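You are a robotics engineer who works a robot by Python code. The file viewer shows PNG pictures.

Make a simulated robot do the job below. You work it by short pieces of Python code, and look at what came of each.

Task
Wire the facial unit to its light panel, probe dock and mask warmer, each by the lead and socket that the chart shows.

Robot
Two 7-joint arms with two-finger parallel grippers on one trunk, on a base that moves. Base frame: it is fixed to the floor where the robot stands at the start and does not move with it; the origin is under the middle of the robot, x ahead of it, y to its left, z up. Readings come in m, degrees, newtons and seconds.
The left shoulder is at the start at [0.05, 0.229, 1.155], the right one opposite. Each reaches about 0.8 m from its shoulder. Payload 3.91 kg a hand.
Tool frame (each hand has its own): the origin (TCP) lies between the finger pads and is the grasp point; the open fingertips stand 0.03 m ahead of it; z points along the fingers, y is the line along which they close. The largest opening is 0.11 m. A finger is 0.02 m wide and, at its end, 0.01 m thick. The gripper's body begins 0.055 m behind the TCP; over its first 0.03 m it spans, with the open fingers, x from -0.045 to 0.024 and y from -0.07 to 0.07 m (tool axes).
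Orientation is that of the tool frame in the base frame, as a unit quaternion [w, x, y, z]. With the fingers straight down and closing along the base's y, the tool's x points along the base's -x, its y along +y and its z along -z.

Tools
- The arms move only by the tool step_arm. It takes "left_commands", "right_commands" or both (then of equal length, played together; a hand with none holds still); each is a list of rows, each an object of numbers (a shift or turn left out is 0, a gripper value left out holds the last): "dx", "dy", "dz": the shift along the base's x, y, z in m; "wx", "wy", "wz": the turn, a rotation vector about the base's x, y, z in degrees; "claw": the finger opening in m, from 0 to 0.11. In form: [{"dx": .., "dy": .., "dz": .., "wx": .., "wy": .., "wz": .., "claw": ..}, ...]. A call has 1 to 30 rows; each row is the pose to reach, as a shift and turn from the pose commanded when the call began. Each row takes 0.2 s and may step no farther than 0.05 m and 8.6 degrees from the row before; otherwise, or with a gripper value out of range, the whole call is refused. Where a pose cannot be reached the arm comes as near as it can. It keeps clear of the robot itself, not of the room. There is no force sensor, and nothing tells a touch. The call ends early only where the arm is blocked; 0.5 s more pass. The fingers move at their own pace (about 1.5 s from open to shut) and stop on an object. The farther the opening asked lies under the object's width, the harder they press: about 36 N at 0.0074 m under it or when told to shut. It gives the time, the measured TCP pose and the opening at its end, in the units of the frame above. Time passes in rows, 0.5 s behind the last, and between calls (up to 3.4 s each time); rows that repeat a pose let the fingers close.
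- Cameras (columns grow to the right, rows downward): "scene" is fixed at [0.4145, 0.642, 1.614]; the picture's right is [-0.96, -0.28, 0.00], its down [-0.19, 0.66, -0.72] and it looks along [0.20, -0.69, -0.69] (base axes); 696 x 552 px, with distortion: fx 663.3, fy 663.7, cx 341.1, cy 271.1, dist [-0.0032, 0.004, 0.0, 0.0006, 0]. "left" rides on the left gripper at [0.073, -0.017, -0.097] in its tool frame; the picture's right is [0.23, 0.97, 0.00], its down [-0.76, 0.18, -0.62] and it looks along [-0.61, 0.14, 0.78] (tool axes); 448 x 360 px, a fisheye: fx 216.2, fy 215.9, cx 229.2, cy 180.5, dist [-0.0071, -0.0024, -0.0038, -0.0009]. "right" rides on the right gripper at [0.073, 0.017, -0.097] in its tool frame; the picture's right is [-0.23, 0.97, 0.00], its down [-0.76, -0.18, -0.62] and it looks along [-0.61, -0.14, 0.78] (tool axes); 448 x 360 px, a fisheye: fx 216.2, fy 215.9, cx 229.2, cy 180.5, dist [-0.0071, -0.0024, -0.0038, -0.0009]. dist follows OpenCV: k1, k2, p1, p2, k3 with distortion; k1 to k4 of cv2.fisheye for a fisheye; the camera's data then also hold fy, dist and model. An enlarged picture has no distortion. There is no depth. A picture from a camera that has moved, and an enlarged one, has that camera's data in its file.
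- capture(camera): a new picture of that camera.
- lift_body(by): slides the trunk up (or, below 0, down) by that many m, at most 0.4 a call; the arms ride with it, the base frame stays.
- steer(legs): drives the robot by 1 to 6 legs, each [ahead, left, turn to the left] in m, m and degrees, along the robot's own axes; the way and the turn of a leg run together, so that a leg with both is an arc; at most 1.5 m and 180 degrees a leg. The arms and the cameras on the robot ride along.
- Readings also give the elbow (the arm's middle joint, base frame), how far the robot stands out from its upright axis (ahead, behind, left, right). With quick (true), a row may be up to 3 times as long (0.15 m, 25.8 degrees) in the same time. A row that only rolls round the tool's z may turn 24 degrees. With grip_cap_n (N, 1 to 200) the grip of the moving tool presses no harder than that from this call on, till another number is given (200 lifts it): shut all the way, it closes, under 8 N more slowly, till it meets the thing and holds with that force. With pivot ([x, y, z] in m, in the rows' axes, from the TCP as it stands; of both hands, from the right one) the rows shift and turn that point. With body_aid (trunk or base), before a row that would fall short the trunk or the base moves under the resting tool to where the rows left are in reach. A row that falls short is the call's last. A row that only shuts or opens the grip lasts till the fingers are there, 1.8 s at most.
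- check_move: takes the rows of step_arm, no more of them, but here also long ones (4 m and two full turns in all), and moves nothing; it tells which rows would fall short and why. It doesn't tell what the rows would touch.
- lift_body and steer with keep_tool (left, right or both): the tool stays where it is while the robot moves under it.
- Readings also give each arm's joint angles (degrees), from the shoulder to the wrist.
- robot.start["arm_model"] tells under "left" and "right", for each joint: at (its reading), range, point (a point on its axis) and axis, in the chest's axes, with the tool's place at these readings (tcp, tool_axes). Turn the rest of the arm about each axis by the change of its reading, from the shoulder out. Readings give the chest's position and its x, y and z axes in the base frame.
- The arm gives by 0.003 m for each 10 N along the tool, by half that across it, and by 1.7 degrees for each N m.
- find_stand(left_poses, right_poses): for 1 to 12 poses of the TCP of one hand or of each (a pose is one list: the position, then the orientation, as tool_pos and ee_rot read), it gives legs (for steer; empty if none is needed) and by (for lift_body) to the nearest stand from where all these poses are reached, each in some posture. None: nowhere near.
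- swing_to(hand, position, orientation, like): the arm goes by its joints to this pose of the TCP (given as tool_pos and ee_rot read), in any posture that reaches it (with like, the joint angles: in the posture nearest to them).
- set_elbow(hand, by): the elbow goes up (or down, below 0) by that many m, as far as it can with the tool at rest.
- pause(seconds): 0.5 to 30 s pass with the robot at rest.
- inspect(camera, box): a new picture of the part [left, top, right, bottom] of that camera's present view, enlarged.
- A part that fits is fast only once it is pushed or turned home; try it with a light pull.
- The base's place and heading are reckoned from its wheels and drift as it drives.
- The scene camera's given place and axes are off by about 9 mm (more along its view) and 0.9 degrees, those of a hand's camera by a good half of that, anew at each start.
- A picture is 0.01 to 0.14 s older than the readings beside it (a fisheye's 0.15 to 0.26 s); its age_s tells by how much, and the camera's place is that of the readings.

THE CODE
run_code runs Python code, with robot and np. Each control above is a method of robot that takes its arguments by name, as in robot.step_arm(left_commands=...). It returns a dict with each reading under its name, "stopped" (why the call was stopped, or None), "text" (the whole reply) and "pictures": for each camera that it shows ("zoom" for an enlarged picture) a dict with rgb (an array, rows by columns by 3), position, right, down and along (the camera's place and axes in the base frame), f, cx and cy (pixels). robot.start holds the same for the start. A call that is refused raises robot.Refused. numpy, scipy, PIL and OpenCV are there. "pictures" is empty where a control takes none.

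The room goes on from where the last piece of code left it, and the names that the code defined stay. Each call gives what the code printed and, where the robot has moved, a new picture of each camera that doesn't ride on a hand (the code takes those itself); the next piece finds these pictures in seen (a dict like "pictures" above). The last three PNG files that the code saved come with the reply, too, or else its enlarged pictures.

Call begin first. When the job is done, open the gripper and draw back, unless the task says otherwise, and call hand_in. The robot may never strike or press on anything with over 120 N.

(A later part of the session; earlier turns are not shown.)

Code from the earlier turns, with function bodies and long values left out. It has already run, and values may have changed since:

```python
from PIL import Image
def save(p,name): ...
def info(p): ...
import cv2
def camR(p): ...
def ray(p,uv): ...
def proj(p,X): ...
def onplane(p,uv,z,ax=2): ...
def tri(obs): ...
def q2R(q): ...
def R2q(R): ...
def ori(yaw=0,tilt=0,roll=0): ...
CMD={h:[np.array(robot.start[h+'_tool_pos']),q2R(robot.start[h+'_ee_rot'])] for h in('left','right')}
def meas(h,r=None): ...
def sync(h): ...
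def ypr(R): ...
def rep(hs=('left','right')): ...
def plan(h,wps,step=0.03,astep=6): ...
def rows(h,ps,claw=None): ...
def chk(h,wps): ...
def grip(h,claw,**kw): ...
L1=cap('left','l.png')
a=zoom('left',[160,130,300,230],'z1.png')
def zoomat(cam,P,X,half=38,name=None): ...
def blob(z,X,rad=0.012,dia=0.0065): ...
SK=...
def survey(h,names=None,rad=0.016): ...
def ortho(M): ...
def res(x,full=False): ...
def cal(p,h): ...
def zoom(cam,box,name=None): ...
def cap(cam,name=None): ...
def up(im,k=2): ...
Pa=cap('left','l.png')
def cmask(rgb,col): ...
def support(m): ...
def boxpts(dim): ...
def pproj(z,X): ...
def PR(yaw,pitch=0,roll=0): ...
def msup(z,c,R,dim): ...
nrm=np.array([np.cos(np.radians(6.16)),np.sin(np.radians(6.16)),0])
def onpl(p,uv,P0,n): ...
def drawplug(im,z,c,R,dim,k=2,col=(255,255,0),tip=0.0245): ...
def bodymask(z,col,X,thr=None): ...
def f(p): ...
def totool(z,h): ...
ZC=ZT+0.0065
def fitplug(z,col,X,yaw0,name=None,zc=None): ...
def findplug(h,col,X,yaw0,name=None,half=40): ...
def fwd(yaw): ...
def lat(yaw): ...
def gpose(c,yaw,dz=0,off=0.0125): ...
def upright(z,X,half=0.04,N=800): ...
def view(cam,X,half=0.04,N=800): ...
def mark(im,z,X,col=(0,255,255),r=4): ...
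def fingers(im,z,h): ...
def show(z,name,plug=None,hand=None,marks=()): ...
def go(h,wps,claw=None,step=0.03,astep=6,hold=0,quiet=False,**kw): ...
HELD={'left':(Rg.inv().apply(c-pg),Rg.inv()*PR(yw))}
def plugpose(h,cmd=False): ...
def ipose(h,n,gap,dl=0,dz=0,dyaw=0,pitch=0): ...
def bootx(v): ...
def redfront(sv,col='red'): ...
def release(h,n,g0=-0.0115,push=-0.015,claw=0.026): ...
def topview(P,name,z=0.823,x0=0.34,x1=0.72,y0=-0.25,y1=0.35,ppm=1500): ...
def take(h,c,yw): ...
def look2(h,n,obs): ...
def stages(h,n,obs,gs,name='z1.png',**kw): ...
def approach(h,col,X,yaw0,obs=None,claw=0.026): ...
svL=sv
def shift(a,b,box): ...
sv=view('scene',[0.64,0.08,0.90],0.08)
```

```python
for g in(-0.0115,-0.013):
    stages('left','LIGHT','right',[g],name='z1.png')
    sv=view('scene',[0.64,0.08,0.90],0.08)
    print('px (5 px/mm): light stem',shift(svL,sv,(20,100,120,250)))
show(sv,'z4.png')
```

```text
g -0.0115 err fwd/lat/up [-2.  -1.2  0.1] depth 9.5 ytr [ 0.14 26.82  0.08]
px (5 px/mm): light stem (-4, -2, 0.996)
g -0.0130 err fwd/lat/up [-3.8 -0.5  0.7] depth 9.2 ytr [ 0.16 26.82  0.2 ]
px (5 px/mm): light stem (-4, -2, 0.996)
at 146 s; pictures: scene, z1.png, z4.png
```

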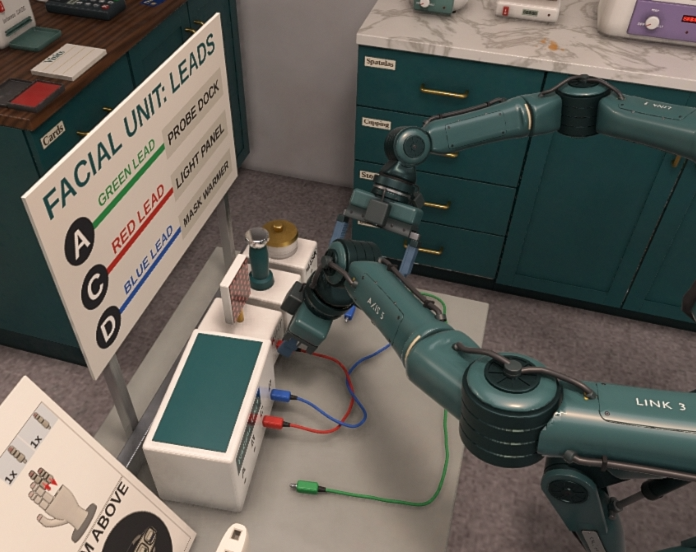

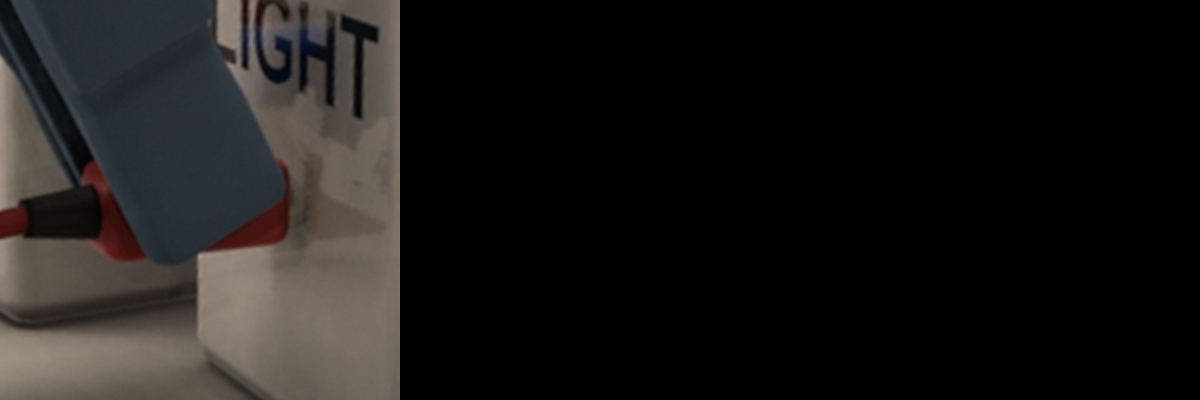

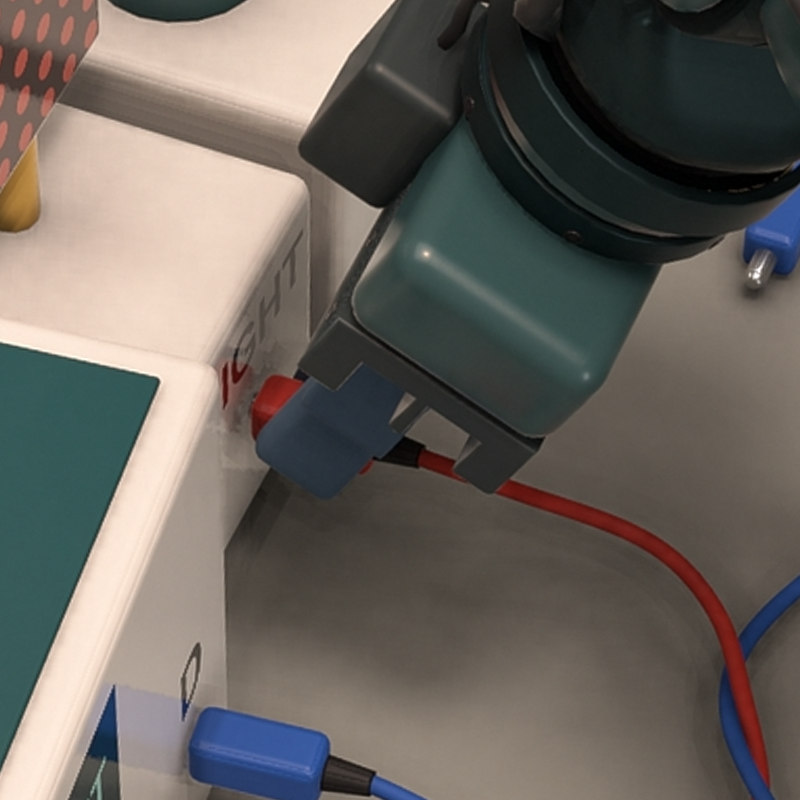

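```python
outs=[]
for g in(-0.0145,-0.016,-0.0175):
    stages('left','LIGHT','right',[g],name='t.png'); outs.append(np.array(Image.open('t.png'))[:,:400])
    sv=view('scene',[0.64,0.08,0.90],0.08)
    print('px (5 px/mm): light stem',shift(svL,sv,(20,100,120,250)))
Image.fromarray(np.hstack(outs)).save('z1.png')
show(sv,'z4.png')
```

```text
g -0.0145 err fwd/lat/up [-2.9 -1.1  0.5] depth 11.6 ytr [ 0.05 26.82  0.22]
px (5 px/mm): light stem (-4, -2, 0.997)
g -0.0160 err fwd/lat/up [-4.3 -1.1  0.6] depth 11.6 ytr [-0.  26.6  0. ]
px (5 px/mm): light stem (-4, -2, 0.997)
g -0.0175 err fwd/lat/up [-5.7 -1.   0.6] depth 11.6 ytr [ 0.03 26.49  0.11]
px (5 px/mm): light stem (-4, -2, 0.997)
at 148 s; pictures: scene, t.png, z1.png, z4.png
```

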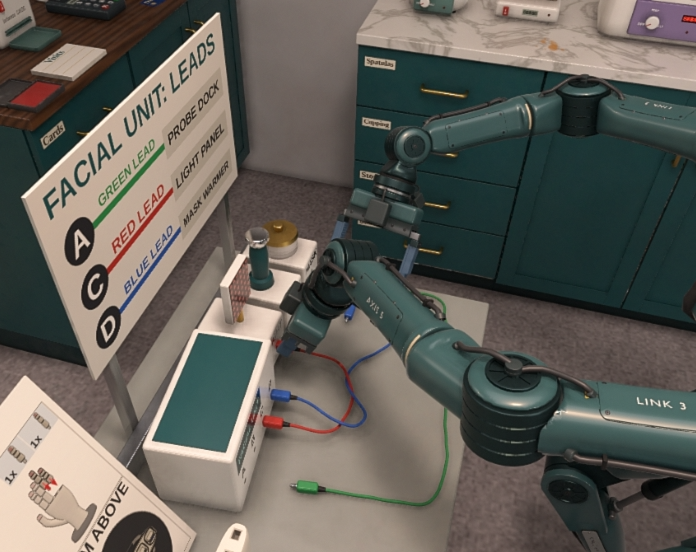

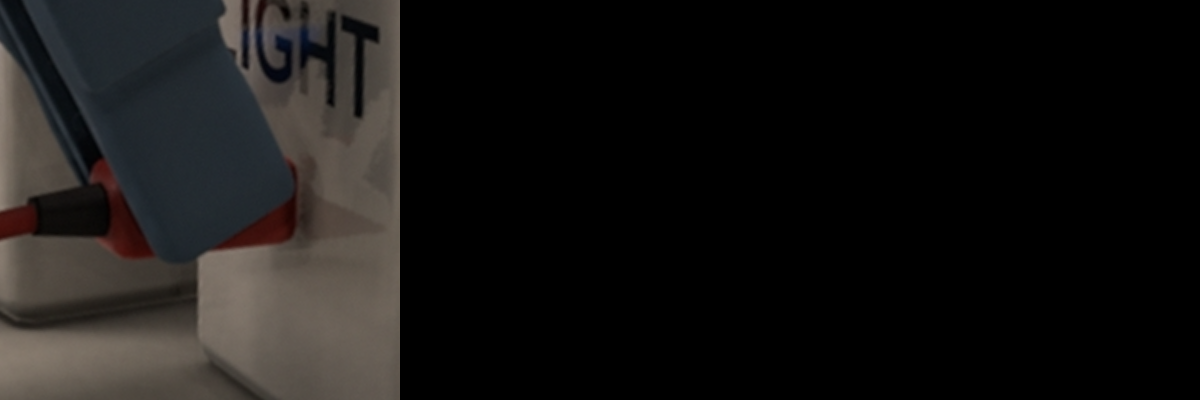

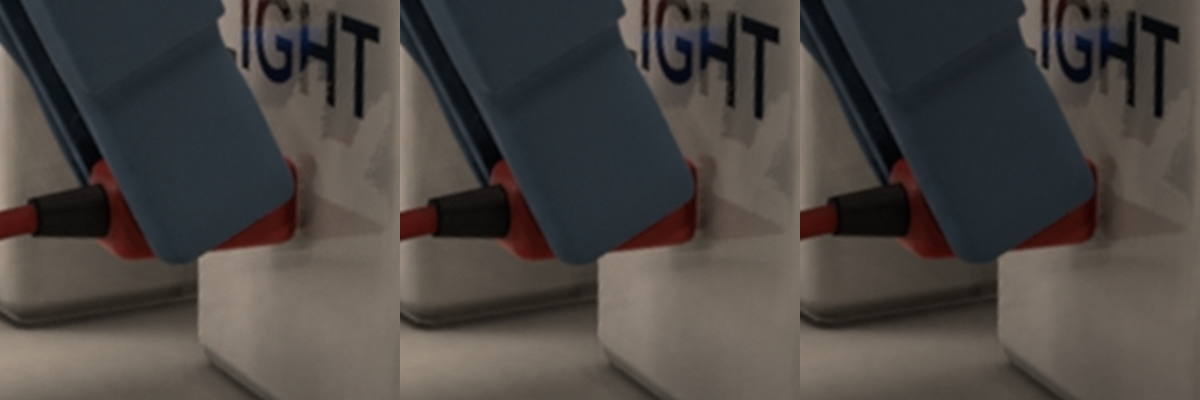

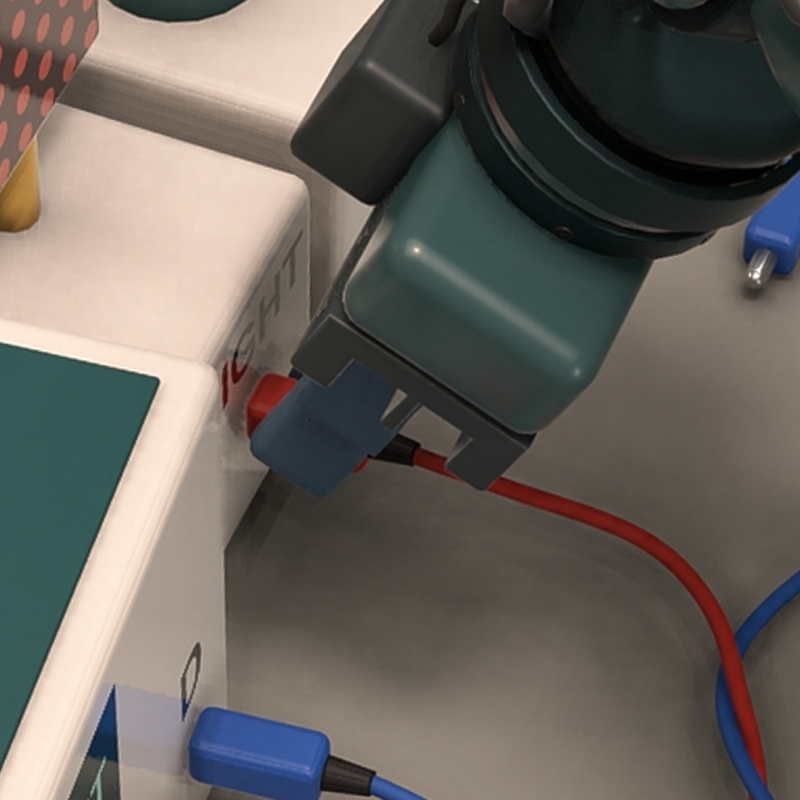

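```python
stages('left','LIGHT','right',[-0.0118,-0.0101],name='t.png')
sv=view('scene',[0.64,0.08,0.90],0.08); print('light stem',shift(svL,sv,(20,100,120,250)))
release('left','LIGHT',g0=-0.0118,push=-0.016,claw=0.026)
v=view('right',SK['LIGHT']-0.015*fwd(0),0.035); show(v,'z2.png')
go('right',[([0.55,-0.2,0.95],ori(70,35))],quiet=True)
go('left',[([0.53,0.04,0.96],ori(0,0))],hold=3)
P=cap('left'); topview(P,'top.png')
```

```text
g -0.0118 err fwd/lat/up [-0.2 -1.   0.4] depth 11.6 ytr [ 0.11 26.82 -0.03]
g -0.0101 err fwd/lat/up [ 1.4 -1.   0.2] depth 11.6 ytr [-0.   27.18  0.  ]
light stem (-4, -2, 0.996)
left gap 0.0257 None
left pos [0.6114 0.0426 0.9319] ytr [-0.   27.07  0.  ] gap 0.0257 err mm [1.1 0.1 0.4] q [91.7, 14.4, -99.9, 73.9, 69.5, -68.6, 65.6] elb [0.3566, 0.2847, 1.1432]
t 155.3 stopped None chest [-0.0006, 0.0003, 1.1389] base [-0.0009, 0.0004, 0.3]
left pos [0.5302 0.0401 0.9605] ytr [-0.   -0.   -0.34] gap 0.0257 err mm [0.2 0.1 0.5] q [91.9, 14.2, -92.3, 72.5, 92.5, -88.5, 58.2] elb [0.3553, 0.2857, 1.1572]
t 158.8 stopped None chest [0.0002, -0.0004, 1.1454] base [-0.0009, 0.0004, 0.3]
at 159 s; pictures: scene, t.png, z2.png, top.png
```

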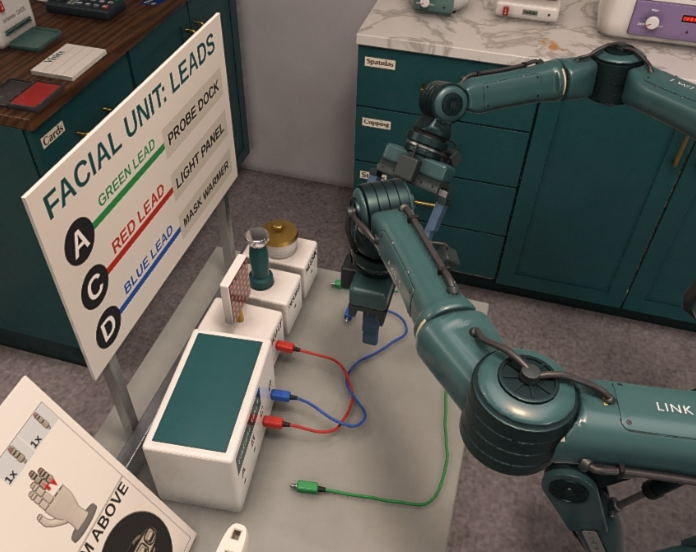

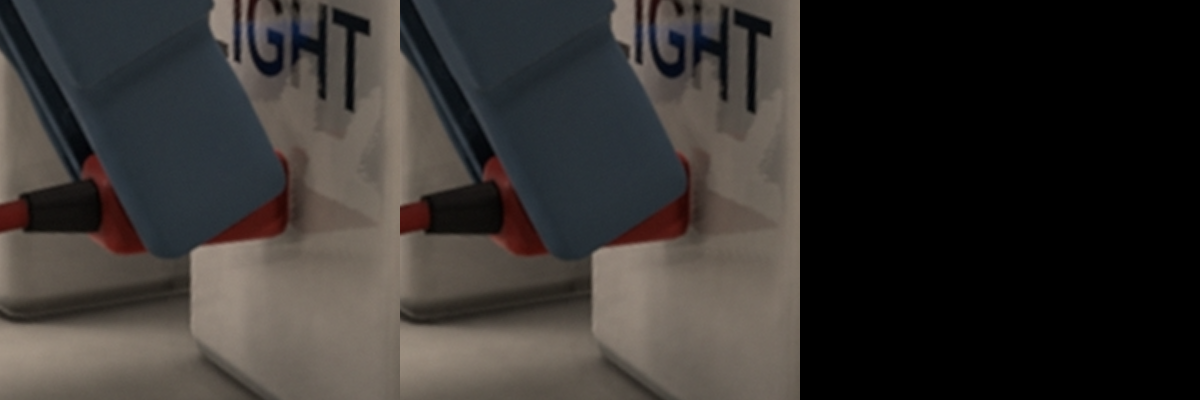

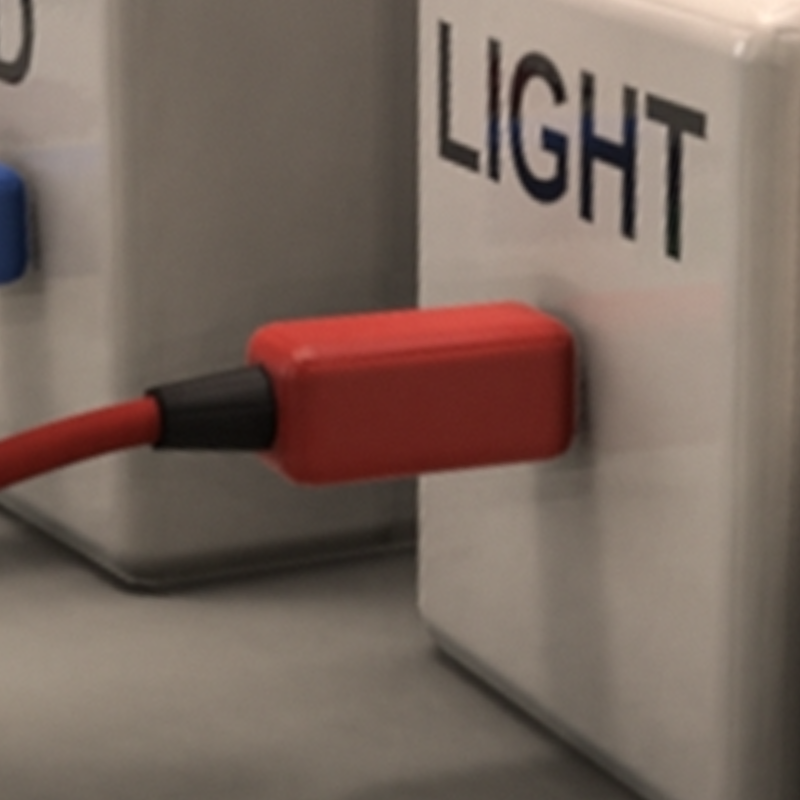

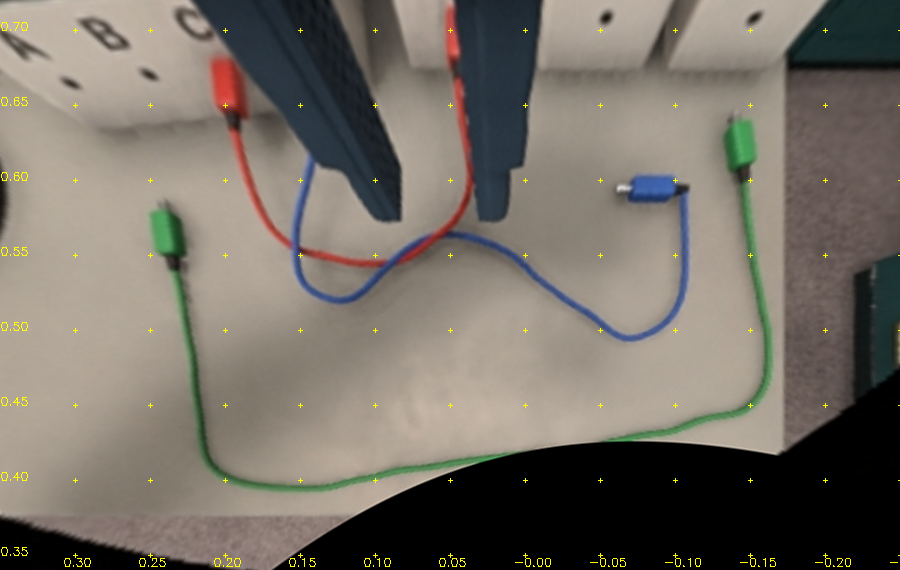

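```python
c,yw=findplug('left','green',[0.564,0.236,ZC],8)
go('left',[([0.54,0.2,0.95],ori(5,20))],quiet=True)
go('right',[([0.56,-0.05,0.95],ori(78,36)),([0.56,0.02,0.925],ori(80,36))],quiet=True)
c,yw,c3,y3=approach('left','green',c,yw,'right')
```

```text
green c [0.5632 0.2365 0.8257] yaw 7.4 rms 0.84
green c [0.5643 0.2354 0.8257] yaw 8.7 rms 0.71
every row is in reach
green c [0.5645 0.2357 0.8257] yaw 8.8 rms 0.75
green c [0.5634 0.2339 0.8257] yaw 8.2 rms 1.45
left pos [0.5512 0.2321 0.8526] ytr [ 8.32 26.89 -0.22] gap 0.0257 err mm [-0.4 -0.9  0.6] q [81.0, 45.9, -100.2, 96.8, 55.3, -62.9, 70.7] elb [0.2773, 0.4378, 1.1057]
t 167.9 stopped None chest [-0.0004, -0.0006, 1.1447] base [-0.0009, 0.0004, 0.3]
green c [0.5637 0.2348 0.8257] yaw 8.5 rms 1.38
seen in tool [0.0008 0.001  0.0298]
at 168 s; pictures: scene, z1.png, z2.png
```

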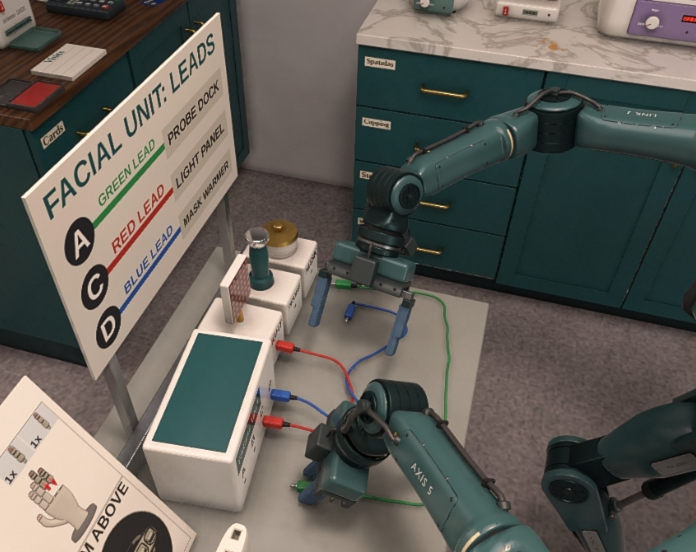

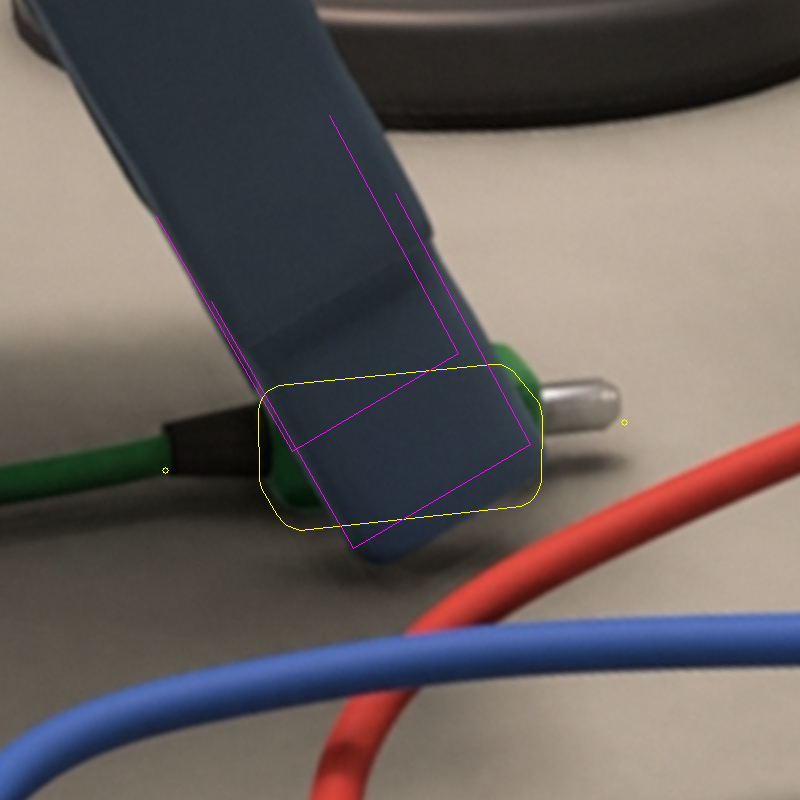

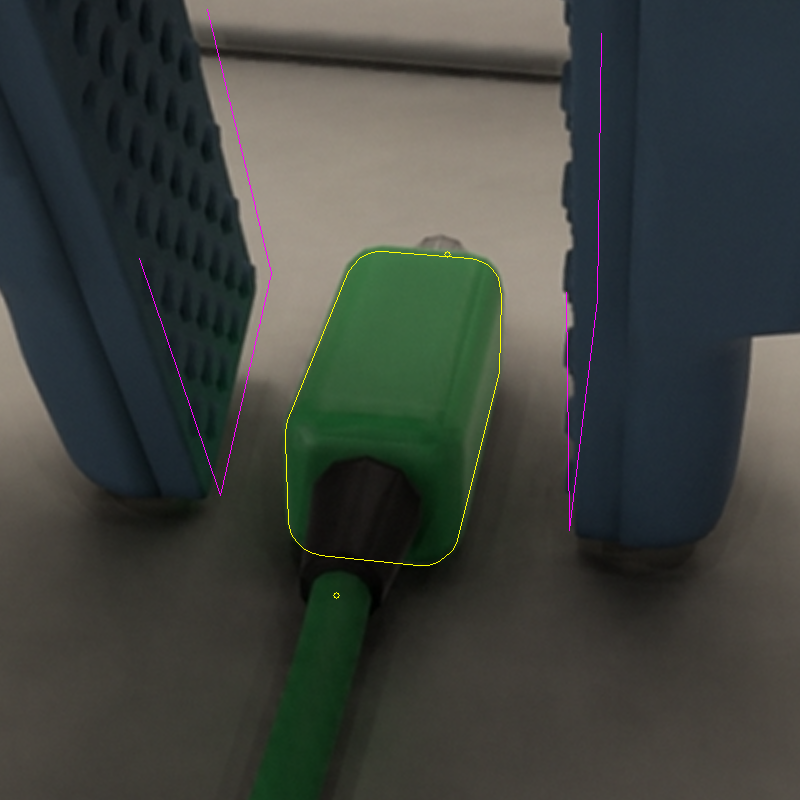

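```python
print('stand base edge',onplane(Pa,(340,180),0.83),onplane(Pa,(412,180),0.83),'wrist',tri([(cal(L1,'left'),(352,165)),(Pa,(362,195))]))
take('left',c+0.0003*fwd(yw),yw)
pg=CMD['left'][0]
go('left',[(pg+[0,0,0.034],None),ipose('left','A',0.030,dz=0.003)],step=0.012,astep=4,quiet=True)
cap('left','l.png');
```

```text
stand base edge [0.5858 0.3425 0.83  ] [0.5579 0.4596 0.83  ] wrist (array([0.6225, 0.427 , 0.7953]), [0.0002, 0.0002])
left gap 0.0115 None
held [0.0005 0.     0.0292]
at 170 s; pictures: scene, l.png
```

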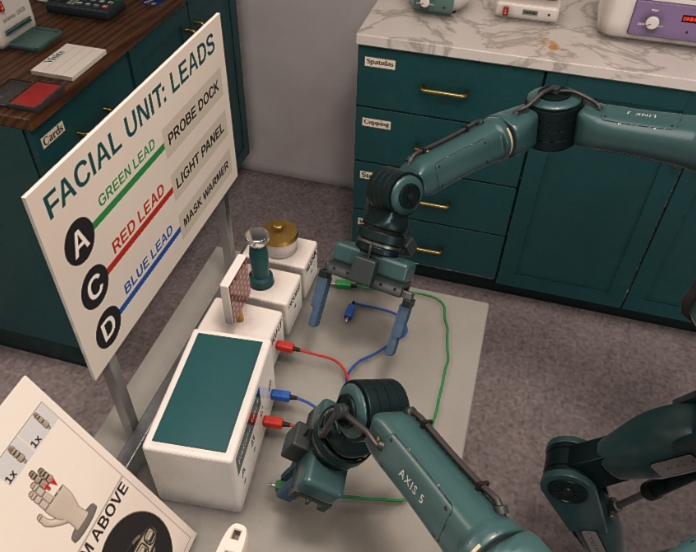

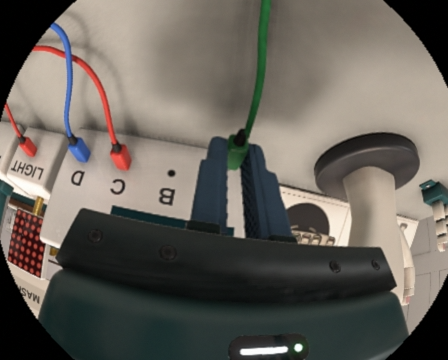

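```python
go('left',[ipose('left','A',0.008)],step=0.008,hold=4)
v,v2=look2('left','A','right')
```

```text
left pos [0.5929 0.2598 0.8807] ytr [ 6.09 27.2  -0.18] gap 0.0115 err mm [ 0.2  0.2 -0.5] q [85.6, 45.6, -99.5, 88.4, 64.0, -60.8, 57.9] elb [0.2793, 0.4377, 1.119]
t 171.8 stopped None chest [-0.001, 0.0006, 1.14] base [-0.0009, 0.0004, 0.3]
at 172 s; pictures: scene, z2.png, z3.png
```

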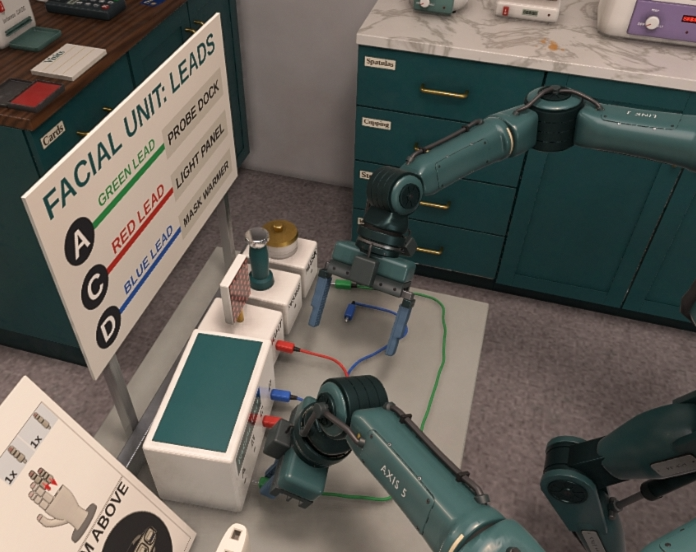

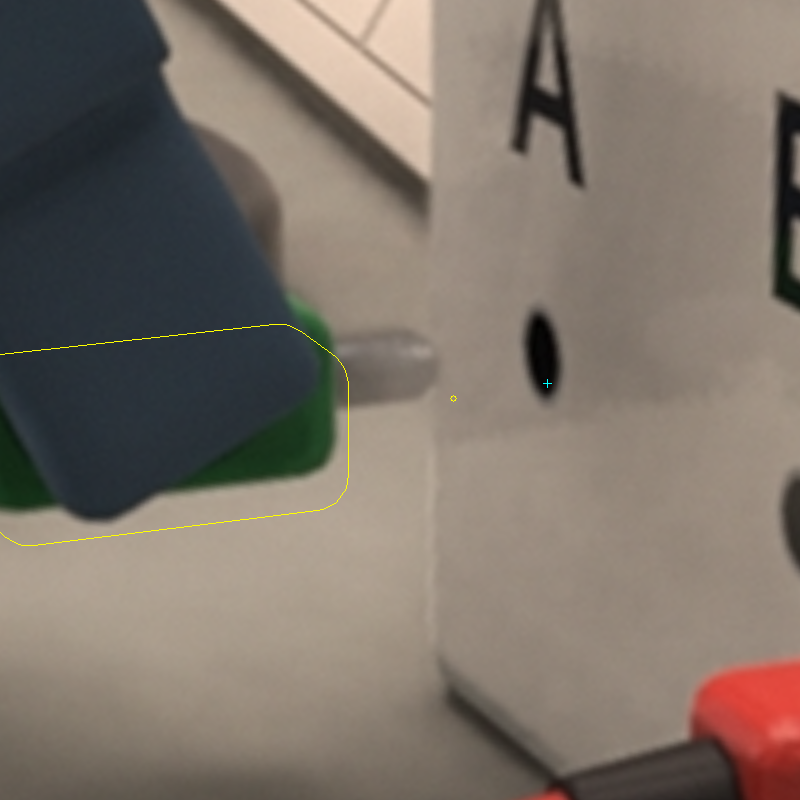

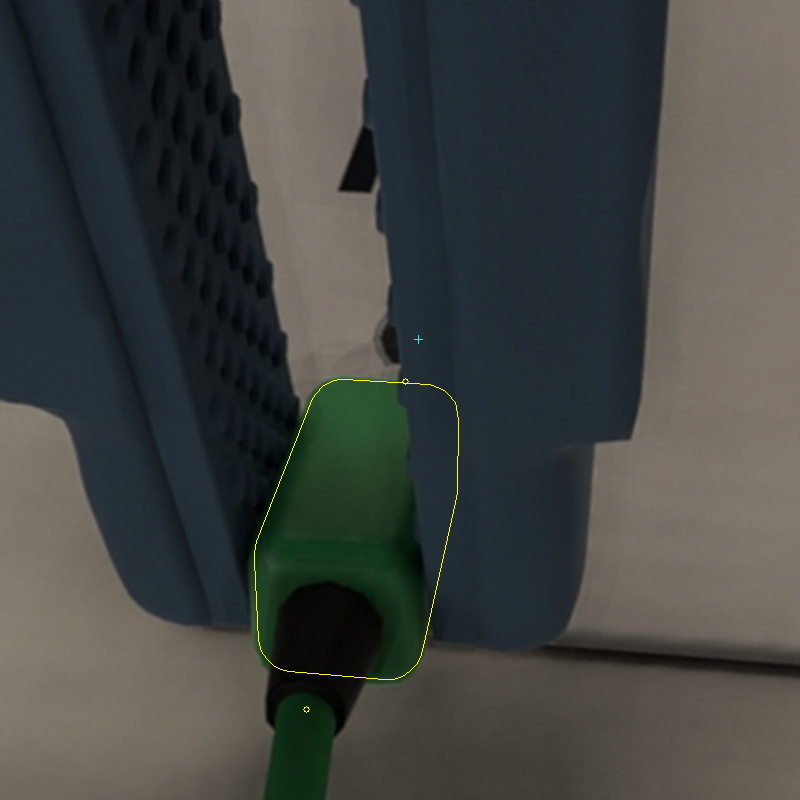

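```python
stages('left','A','right',[-0.003,-0.008,-0.012,-0.0145,-0.017,-0.0112])
```

```text
g -0.0030 err fwd/lat/up [-1.5 -0.3  0.2] depth 1.5 ytr [ 5.89 27.1  -0.01]
g -0.0080 err fwd/lat/up [-2.7 -0.7  1.8] depth 5.2 ytr [ 5.95 26.61 -0.23]
g -0.0120 err fwd/lat/up [-2.6 -0.4 -0.1] depth 9.2 ytr [ 6.09 26.51 -0.14]
g -0.0145 err fwd/lat/up [-3.6 -1.2  1.2] depth 10.7 ytr [ 6.09 26.51 -0.14]
g -0.0170 err fwd/lat/up [-5.3 -0.6  0.9] depth 11.4 ytr [ 5.98 26.4  -0.11]
g -0.0112 err fwd/lat/up [ 0.2 -0.4  0.6] depth 11.3 ytr [ 5.96 26.86 -0.24]
at 179 s; pictures: scene, z1.png
```

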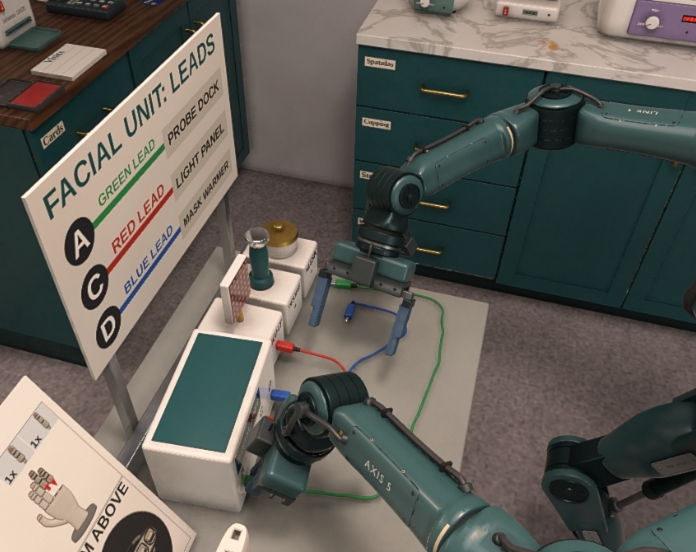

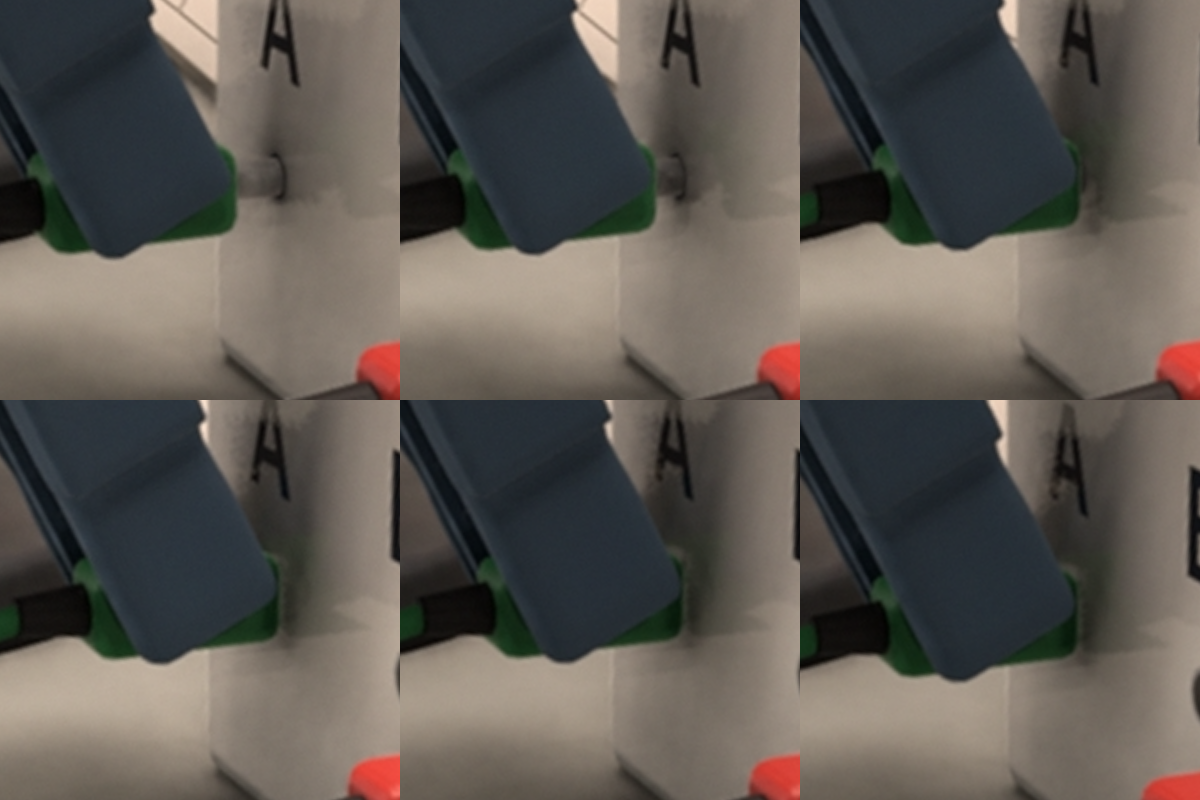

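```python
stages('left','A','right',[-0.0097],name='t.png')
release('left','A',g0=-0.0114,push=-0.0165,claw=0.026)
v=view('right',SK['A']-0.015*fwd(6),0.035); show(v,'z2.png')
go('left',[([0.50,0.24,0.99],ori(0,20))],quiet=True)
w=[([0.55,-0.06,0.97],ori(45,15)),([0.55,-0.08,0.96],ori(0,0))]
chk('right',w); go('right',w,hold=3)
P=cap('right','r.png'); topview(P,'top.png')
```

```text
g -0.0097 err fwd/lat/up [ 1.5 -0.4  0.4] depth 11.3 ytr [ 5.98 27.09 -0.14]
left gap 0.0259 None
left pos [0.5721 0.2565 0.9315] ytr [ 5.87 26.87 -0.11] gap 0.0259 err mm [-0.1 -0.9  0.3] q [88.5, 49.2, -96.0, 95.6, 65.5, -67.3, 58.5] elb [0.2668, 0.4523, 1.1386]
t 185.2 stopped None chest [0.0002, 0.0005, 1.1456] base [-0.0009, 0.0004, 0.3]
every row is in reach
right pos [ 0.5489 -0.0812  0.9593] ytr [-0.11  0.34  0.11] gap 0.11 err mm [-1.1 -1.2 -0.7] q [97.3, 17.7, -102.3, 71.2, 99.6, -82.5, 52.2] elb [0.3516, -0.3028, 1.183]
t 190.1 stopped None chest [-0.0002, 0.0003, 1.1495] base [-0.0009, 0.0004, 0.3]
at 190 s; pictures: scene, z2.png, r.png, top.png
```

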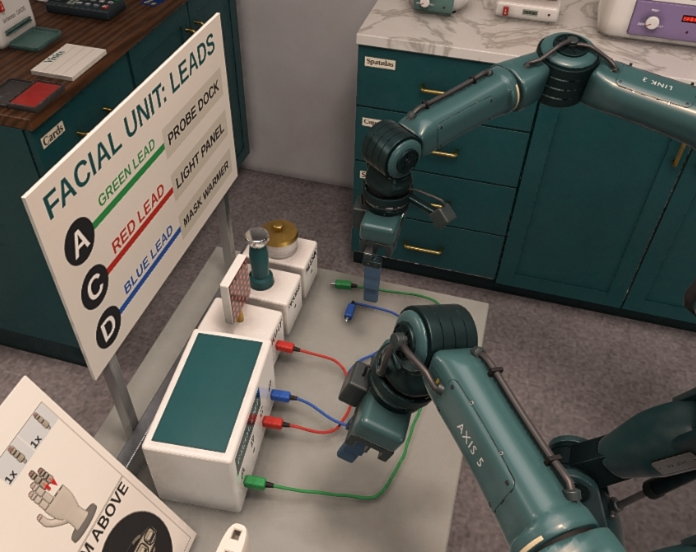

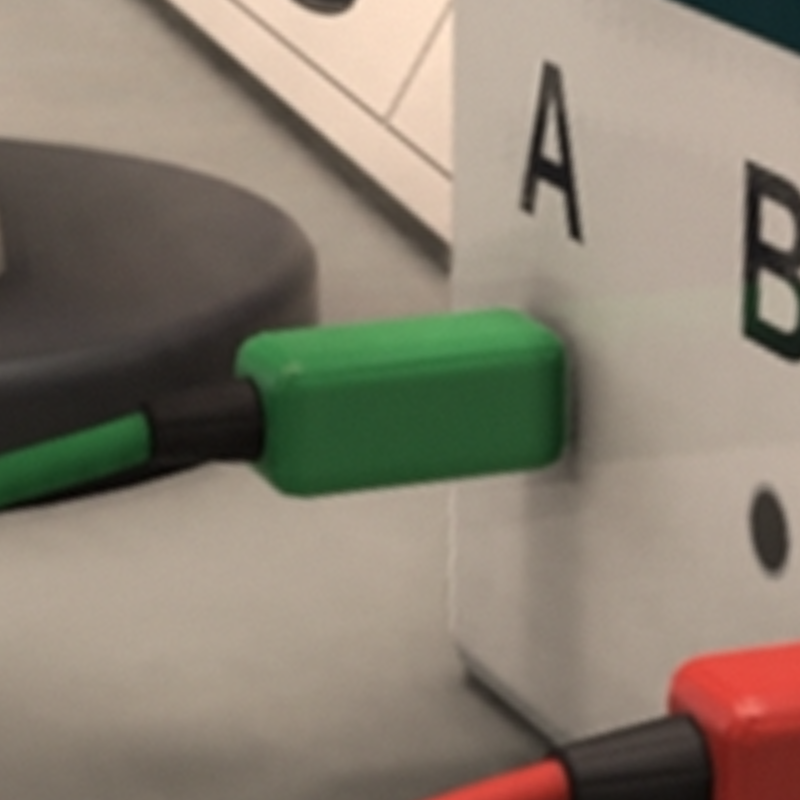

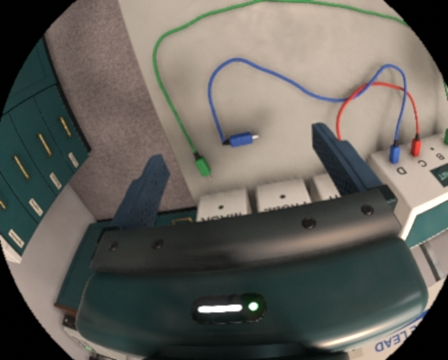

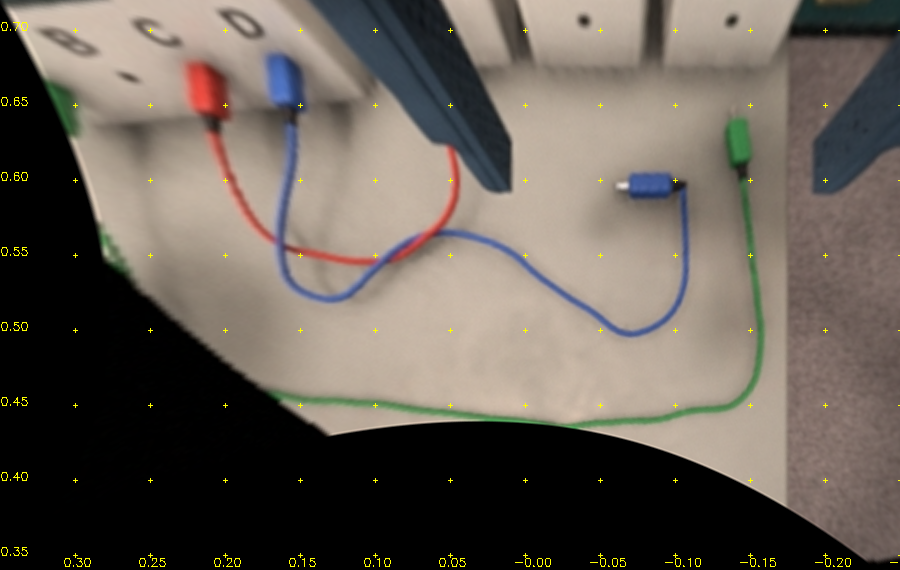

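```python
c,yw=findplug('right','green',[0.625,-0.141,ZC],7)
w=[([0.53,0.2,0.97],ori(-45,28)),([0.555,0.13,0.93],ori(-78,36))]
r=chk('left',w); assert 'every row' in r['text']
go('left',w,claw=0.11,quiet=True)
go('right',[([0.59,-0.135,0.93],ori(5,20))],claw=0.026,quiet=True)
c,yw,c3,y3=approach('right','green',c,yw,'left')
```

```text
green c [ 0.6241 -0.1402  0.8257] yaw 9.0 rms 1.24
every row is in reach
green c [ 0.6248 -0.1409  0.8257] yaw 9.1 rms 0.65
every row is in reach
green c [ 0.6217 -0.1395  0.8257] yaw 9.0 rms 0.78
green c [ 0.6212 -0.14    0.8257] yaw 9.1 rms 1.34
right pos [ 0.6086 -0.1426  0.8517] ytr [ 9.35 26.94  0.12] gap 0.0263 err mm [-0.5 -0.9 -0.3] q [87.6, 28.4, -110.3, 79.1, 69.2, -50.1, 53.4] elb [0.3322, -0.3602, 1.1296]
t 199.5 stopped None chest [0.0002, 0.0003, 1.1496] base [-0.0009, 0.0004, 0.3]
green c [ 0.6215 -0.1386  0.8257] yaw 10.2 rms 2.92
seen in tool [-0.0001  0.0018  0.0292]
at 200 s; pictures: scene, z1.png, z2.png
```

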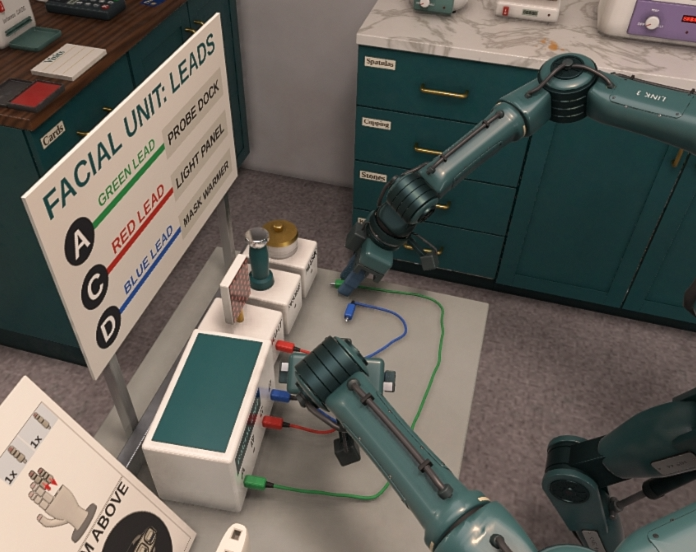

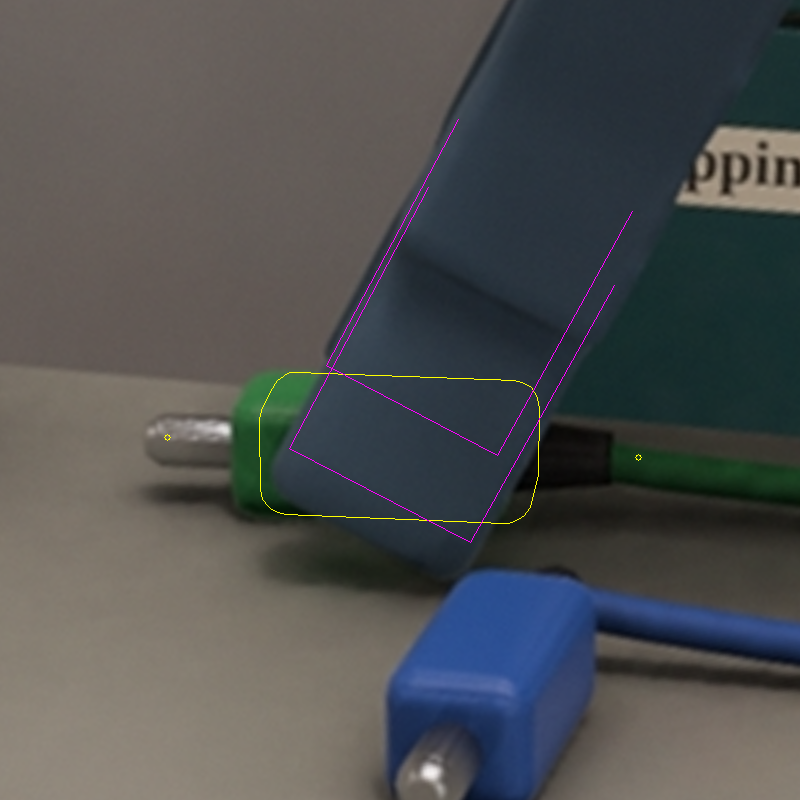

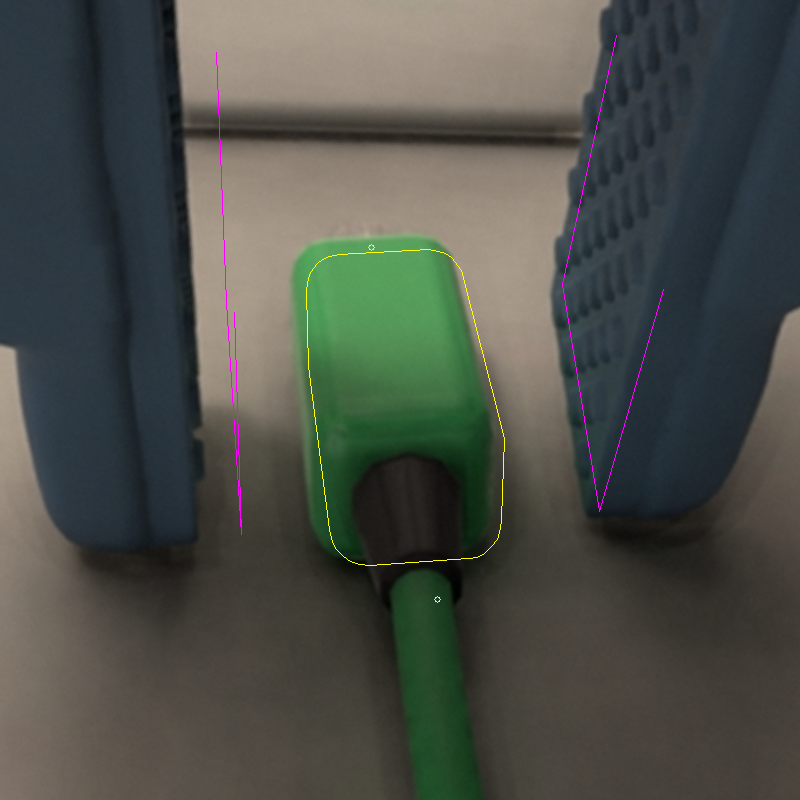

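```python
take('right',c+0.0018*fwd(yw),yw)
go('left',[([0.54,0.24,0.97],ori(-70,30))],quiet=True)
def ppose(h,cc,yaw):
    R=PR(yaw)*HELD[h][1].inv(); return (np.array(cc)-R.apply(HELD[h][0]),R)
pg=CMD['right'][0]
w=[(pg+[-0.005,0,0.05],None),ppose('right',[0.575,-0.08,0.905],5),ppose('right',[0.545,0.0,0.895],0),ppose('right',[0.545,0.03,0.885],0)]
r=chk('right',[(p,R or CMD['right'][1]) if R is None else (p,R) for p,R in w]); assert 'every row' in r['text']
go('right',w,step=0.012,astep=4,hold=1)
cap('right','r.png');
```

```text
right gap 0.0116 None
held [-0.0008  0.      0.0299]
every row is in reach
right pos [0.53   0.0303 0.9111] ytr [ 0.08 27.18 -0.14] gap 0.0116 err mm [-0.7  0.3 -0.2] q [93.1, 7.0, -106.7, 85.4, 66.3, -70.2, 86.0] elb [0.3599, -0.2491, 1.1592]
t 206.7 stopped None chest [0.0003, -0.0011, 1.1504] base [-0.0009, 0.0004, 0.3]
at 207 s; pictures: scene, r.png
```

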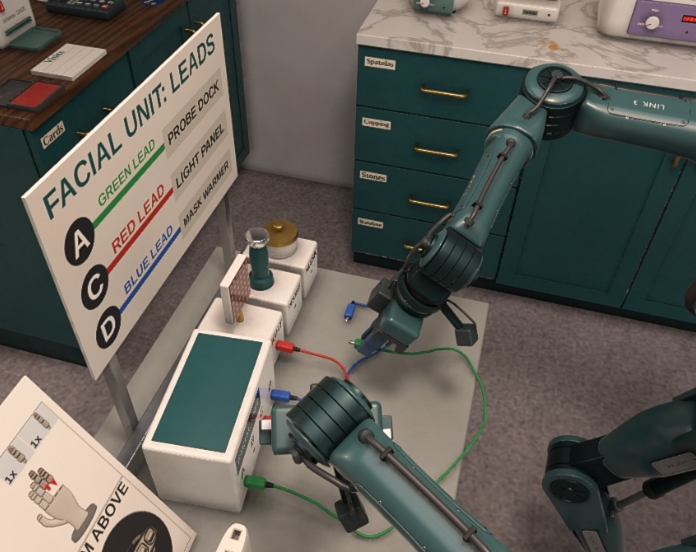

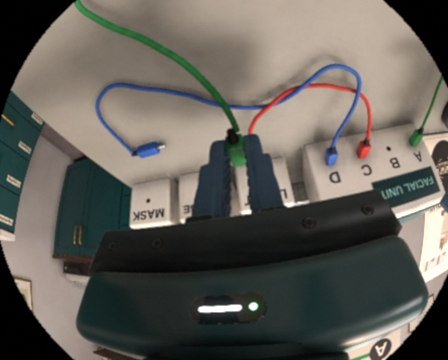

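```python
w=[ppose('right',[0.585,-0.015,0.875],0),ipose('right','PROBE',0.03,dz=0.004)]
go('right',w,step=0.012,astep=4,quiet=True)
go('left',[([0.56,0.125,0.925],ori(-78,38))],quiet=True)
go('right',[ipose('right','PROBE',0.008)],step=0.008,hold=4)
v,v2=look2('right','PROBE','left'); cap('right','r.png');
```

```text
right pos [ 0.6277 -0.0435  0.8811] ytr [ 0.08 27.18 -0.14] gap 0.0116 err mm [-1.1 -0.9 -0.4] q [86.7, 10.5, -106.1, 65.1, 68.5, -59.6, 64.7] elb [0.3561, -0.2673, 1.1362]
t 212.2 stopped None chest [-0.0001, -0.0007, 1.158] base [-0.0009, 0.0004, 0.3]
at 212 s; pictures: scene, z2.png, z3.png, r.png
```

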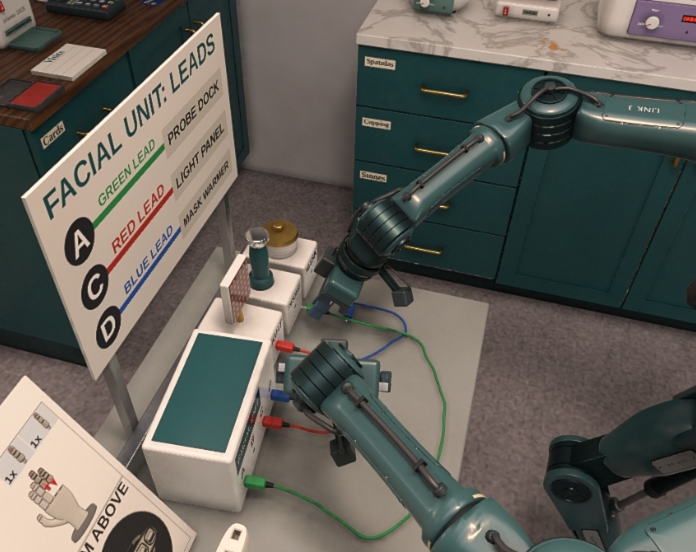

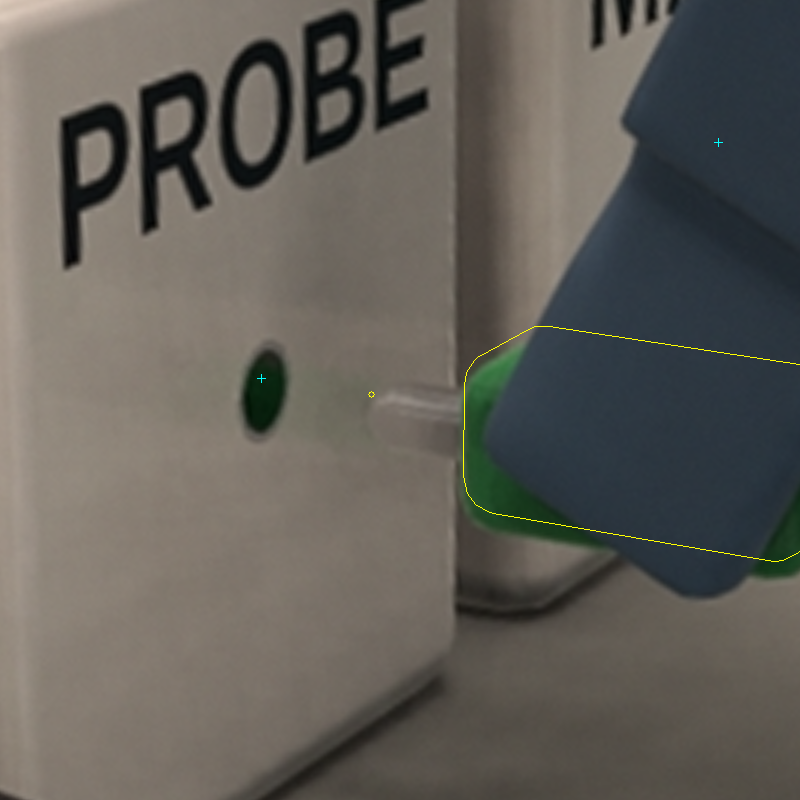

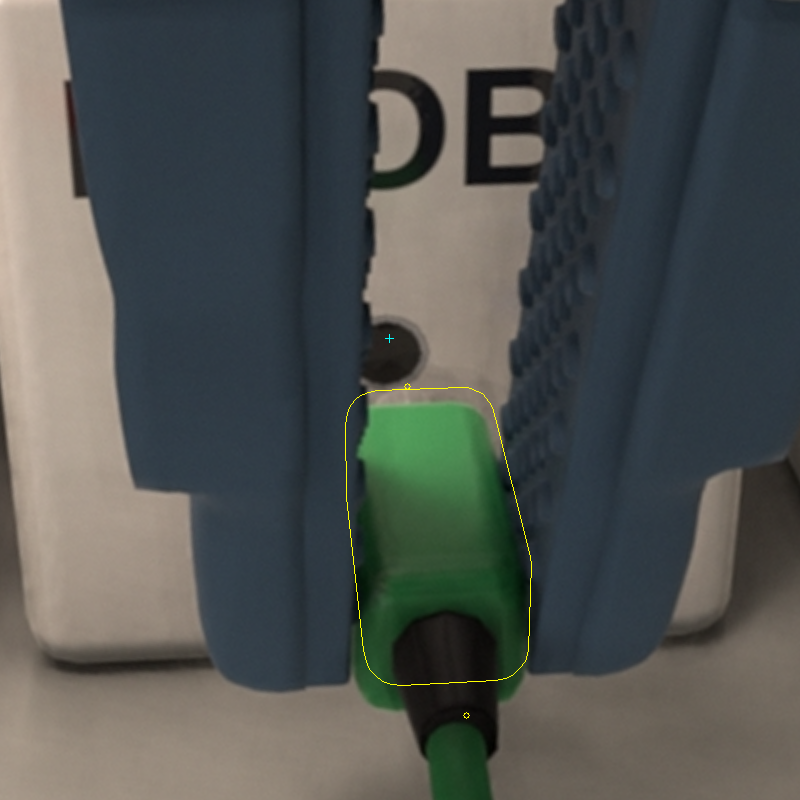

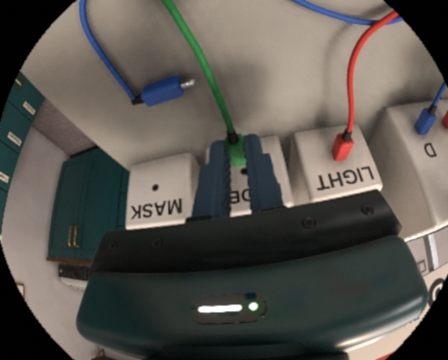

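```python
svP=view('scene',[0.71,-0.085,0.92],0.09); show(svP,'z4.png')
stages('right','PROBE','left',[-0.003,-0.008,-0.012,-0.015,-0.0178,-0.012],dz=0.0002)
sv=view('scene',[0.71,-0.085,0.92],0.09); show(sv,'z5.png')
```

```text
g -0.0030 err fwd/lat/up [-0.4  0.5  0.3] depth 2.7 ytr [ 0.08 27.18 -0.14]
g -0.0080 err fwd/lat/up [-2.8  0.4  0.4] depth 5.1 ytr [ 0.03 26.82 -0.36]
g -0.0120 err fwd/lat/up [-4.4 -0.9  0.7] depth 7.4 ytr [ 0.03 26.6  -0.36]
g -0.0150 err fwd/lat/up [-3.8 -0.7 -0. ] depth 11.1 ytr [ 0.06 26.71 -0.25]
g -0.0178 err fwd/lat/up [-6.1 -0.6  0.1] depth 11.4 ytr [ 0.06 26.35 -0.25]
g -0.0120 err fwd/lat/up [-0.6 -0.8 -0.2] depth 11.4 ytr [ 0.17 27.07 -0.28]
at 220 s; pictures: scene, z4.png, z1.png, z5.png
```

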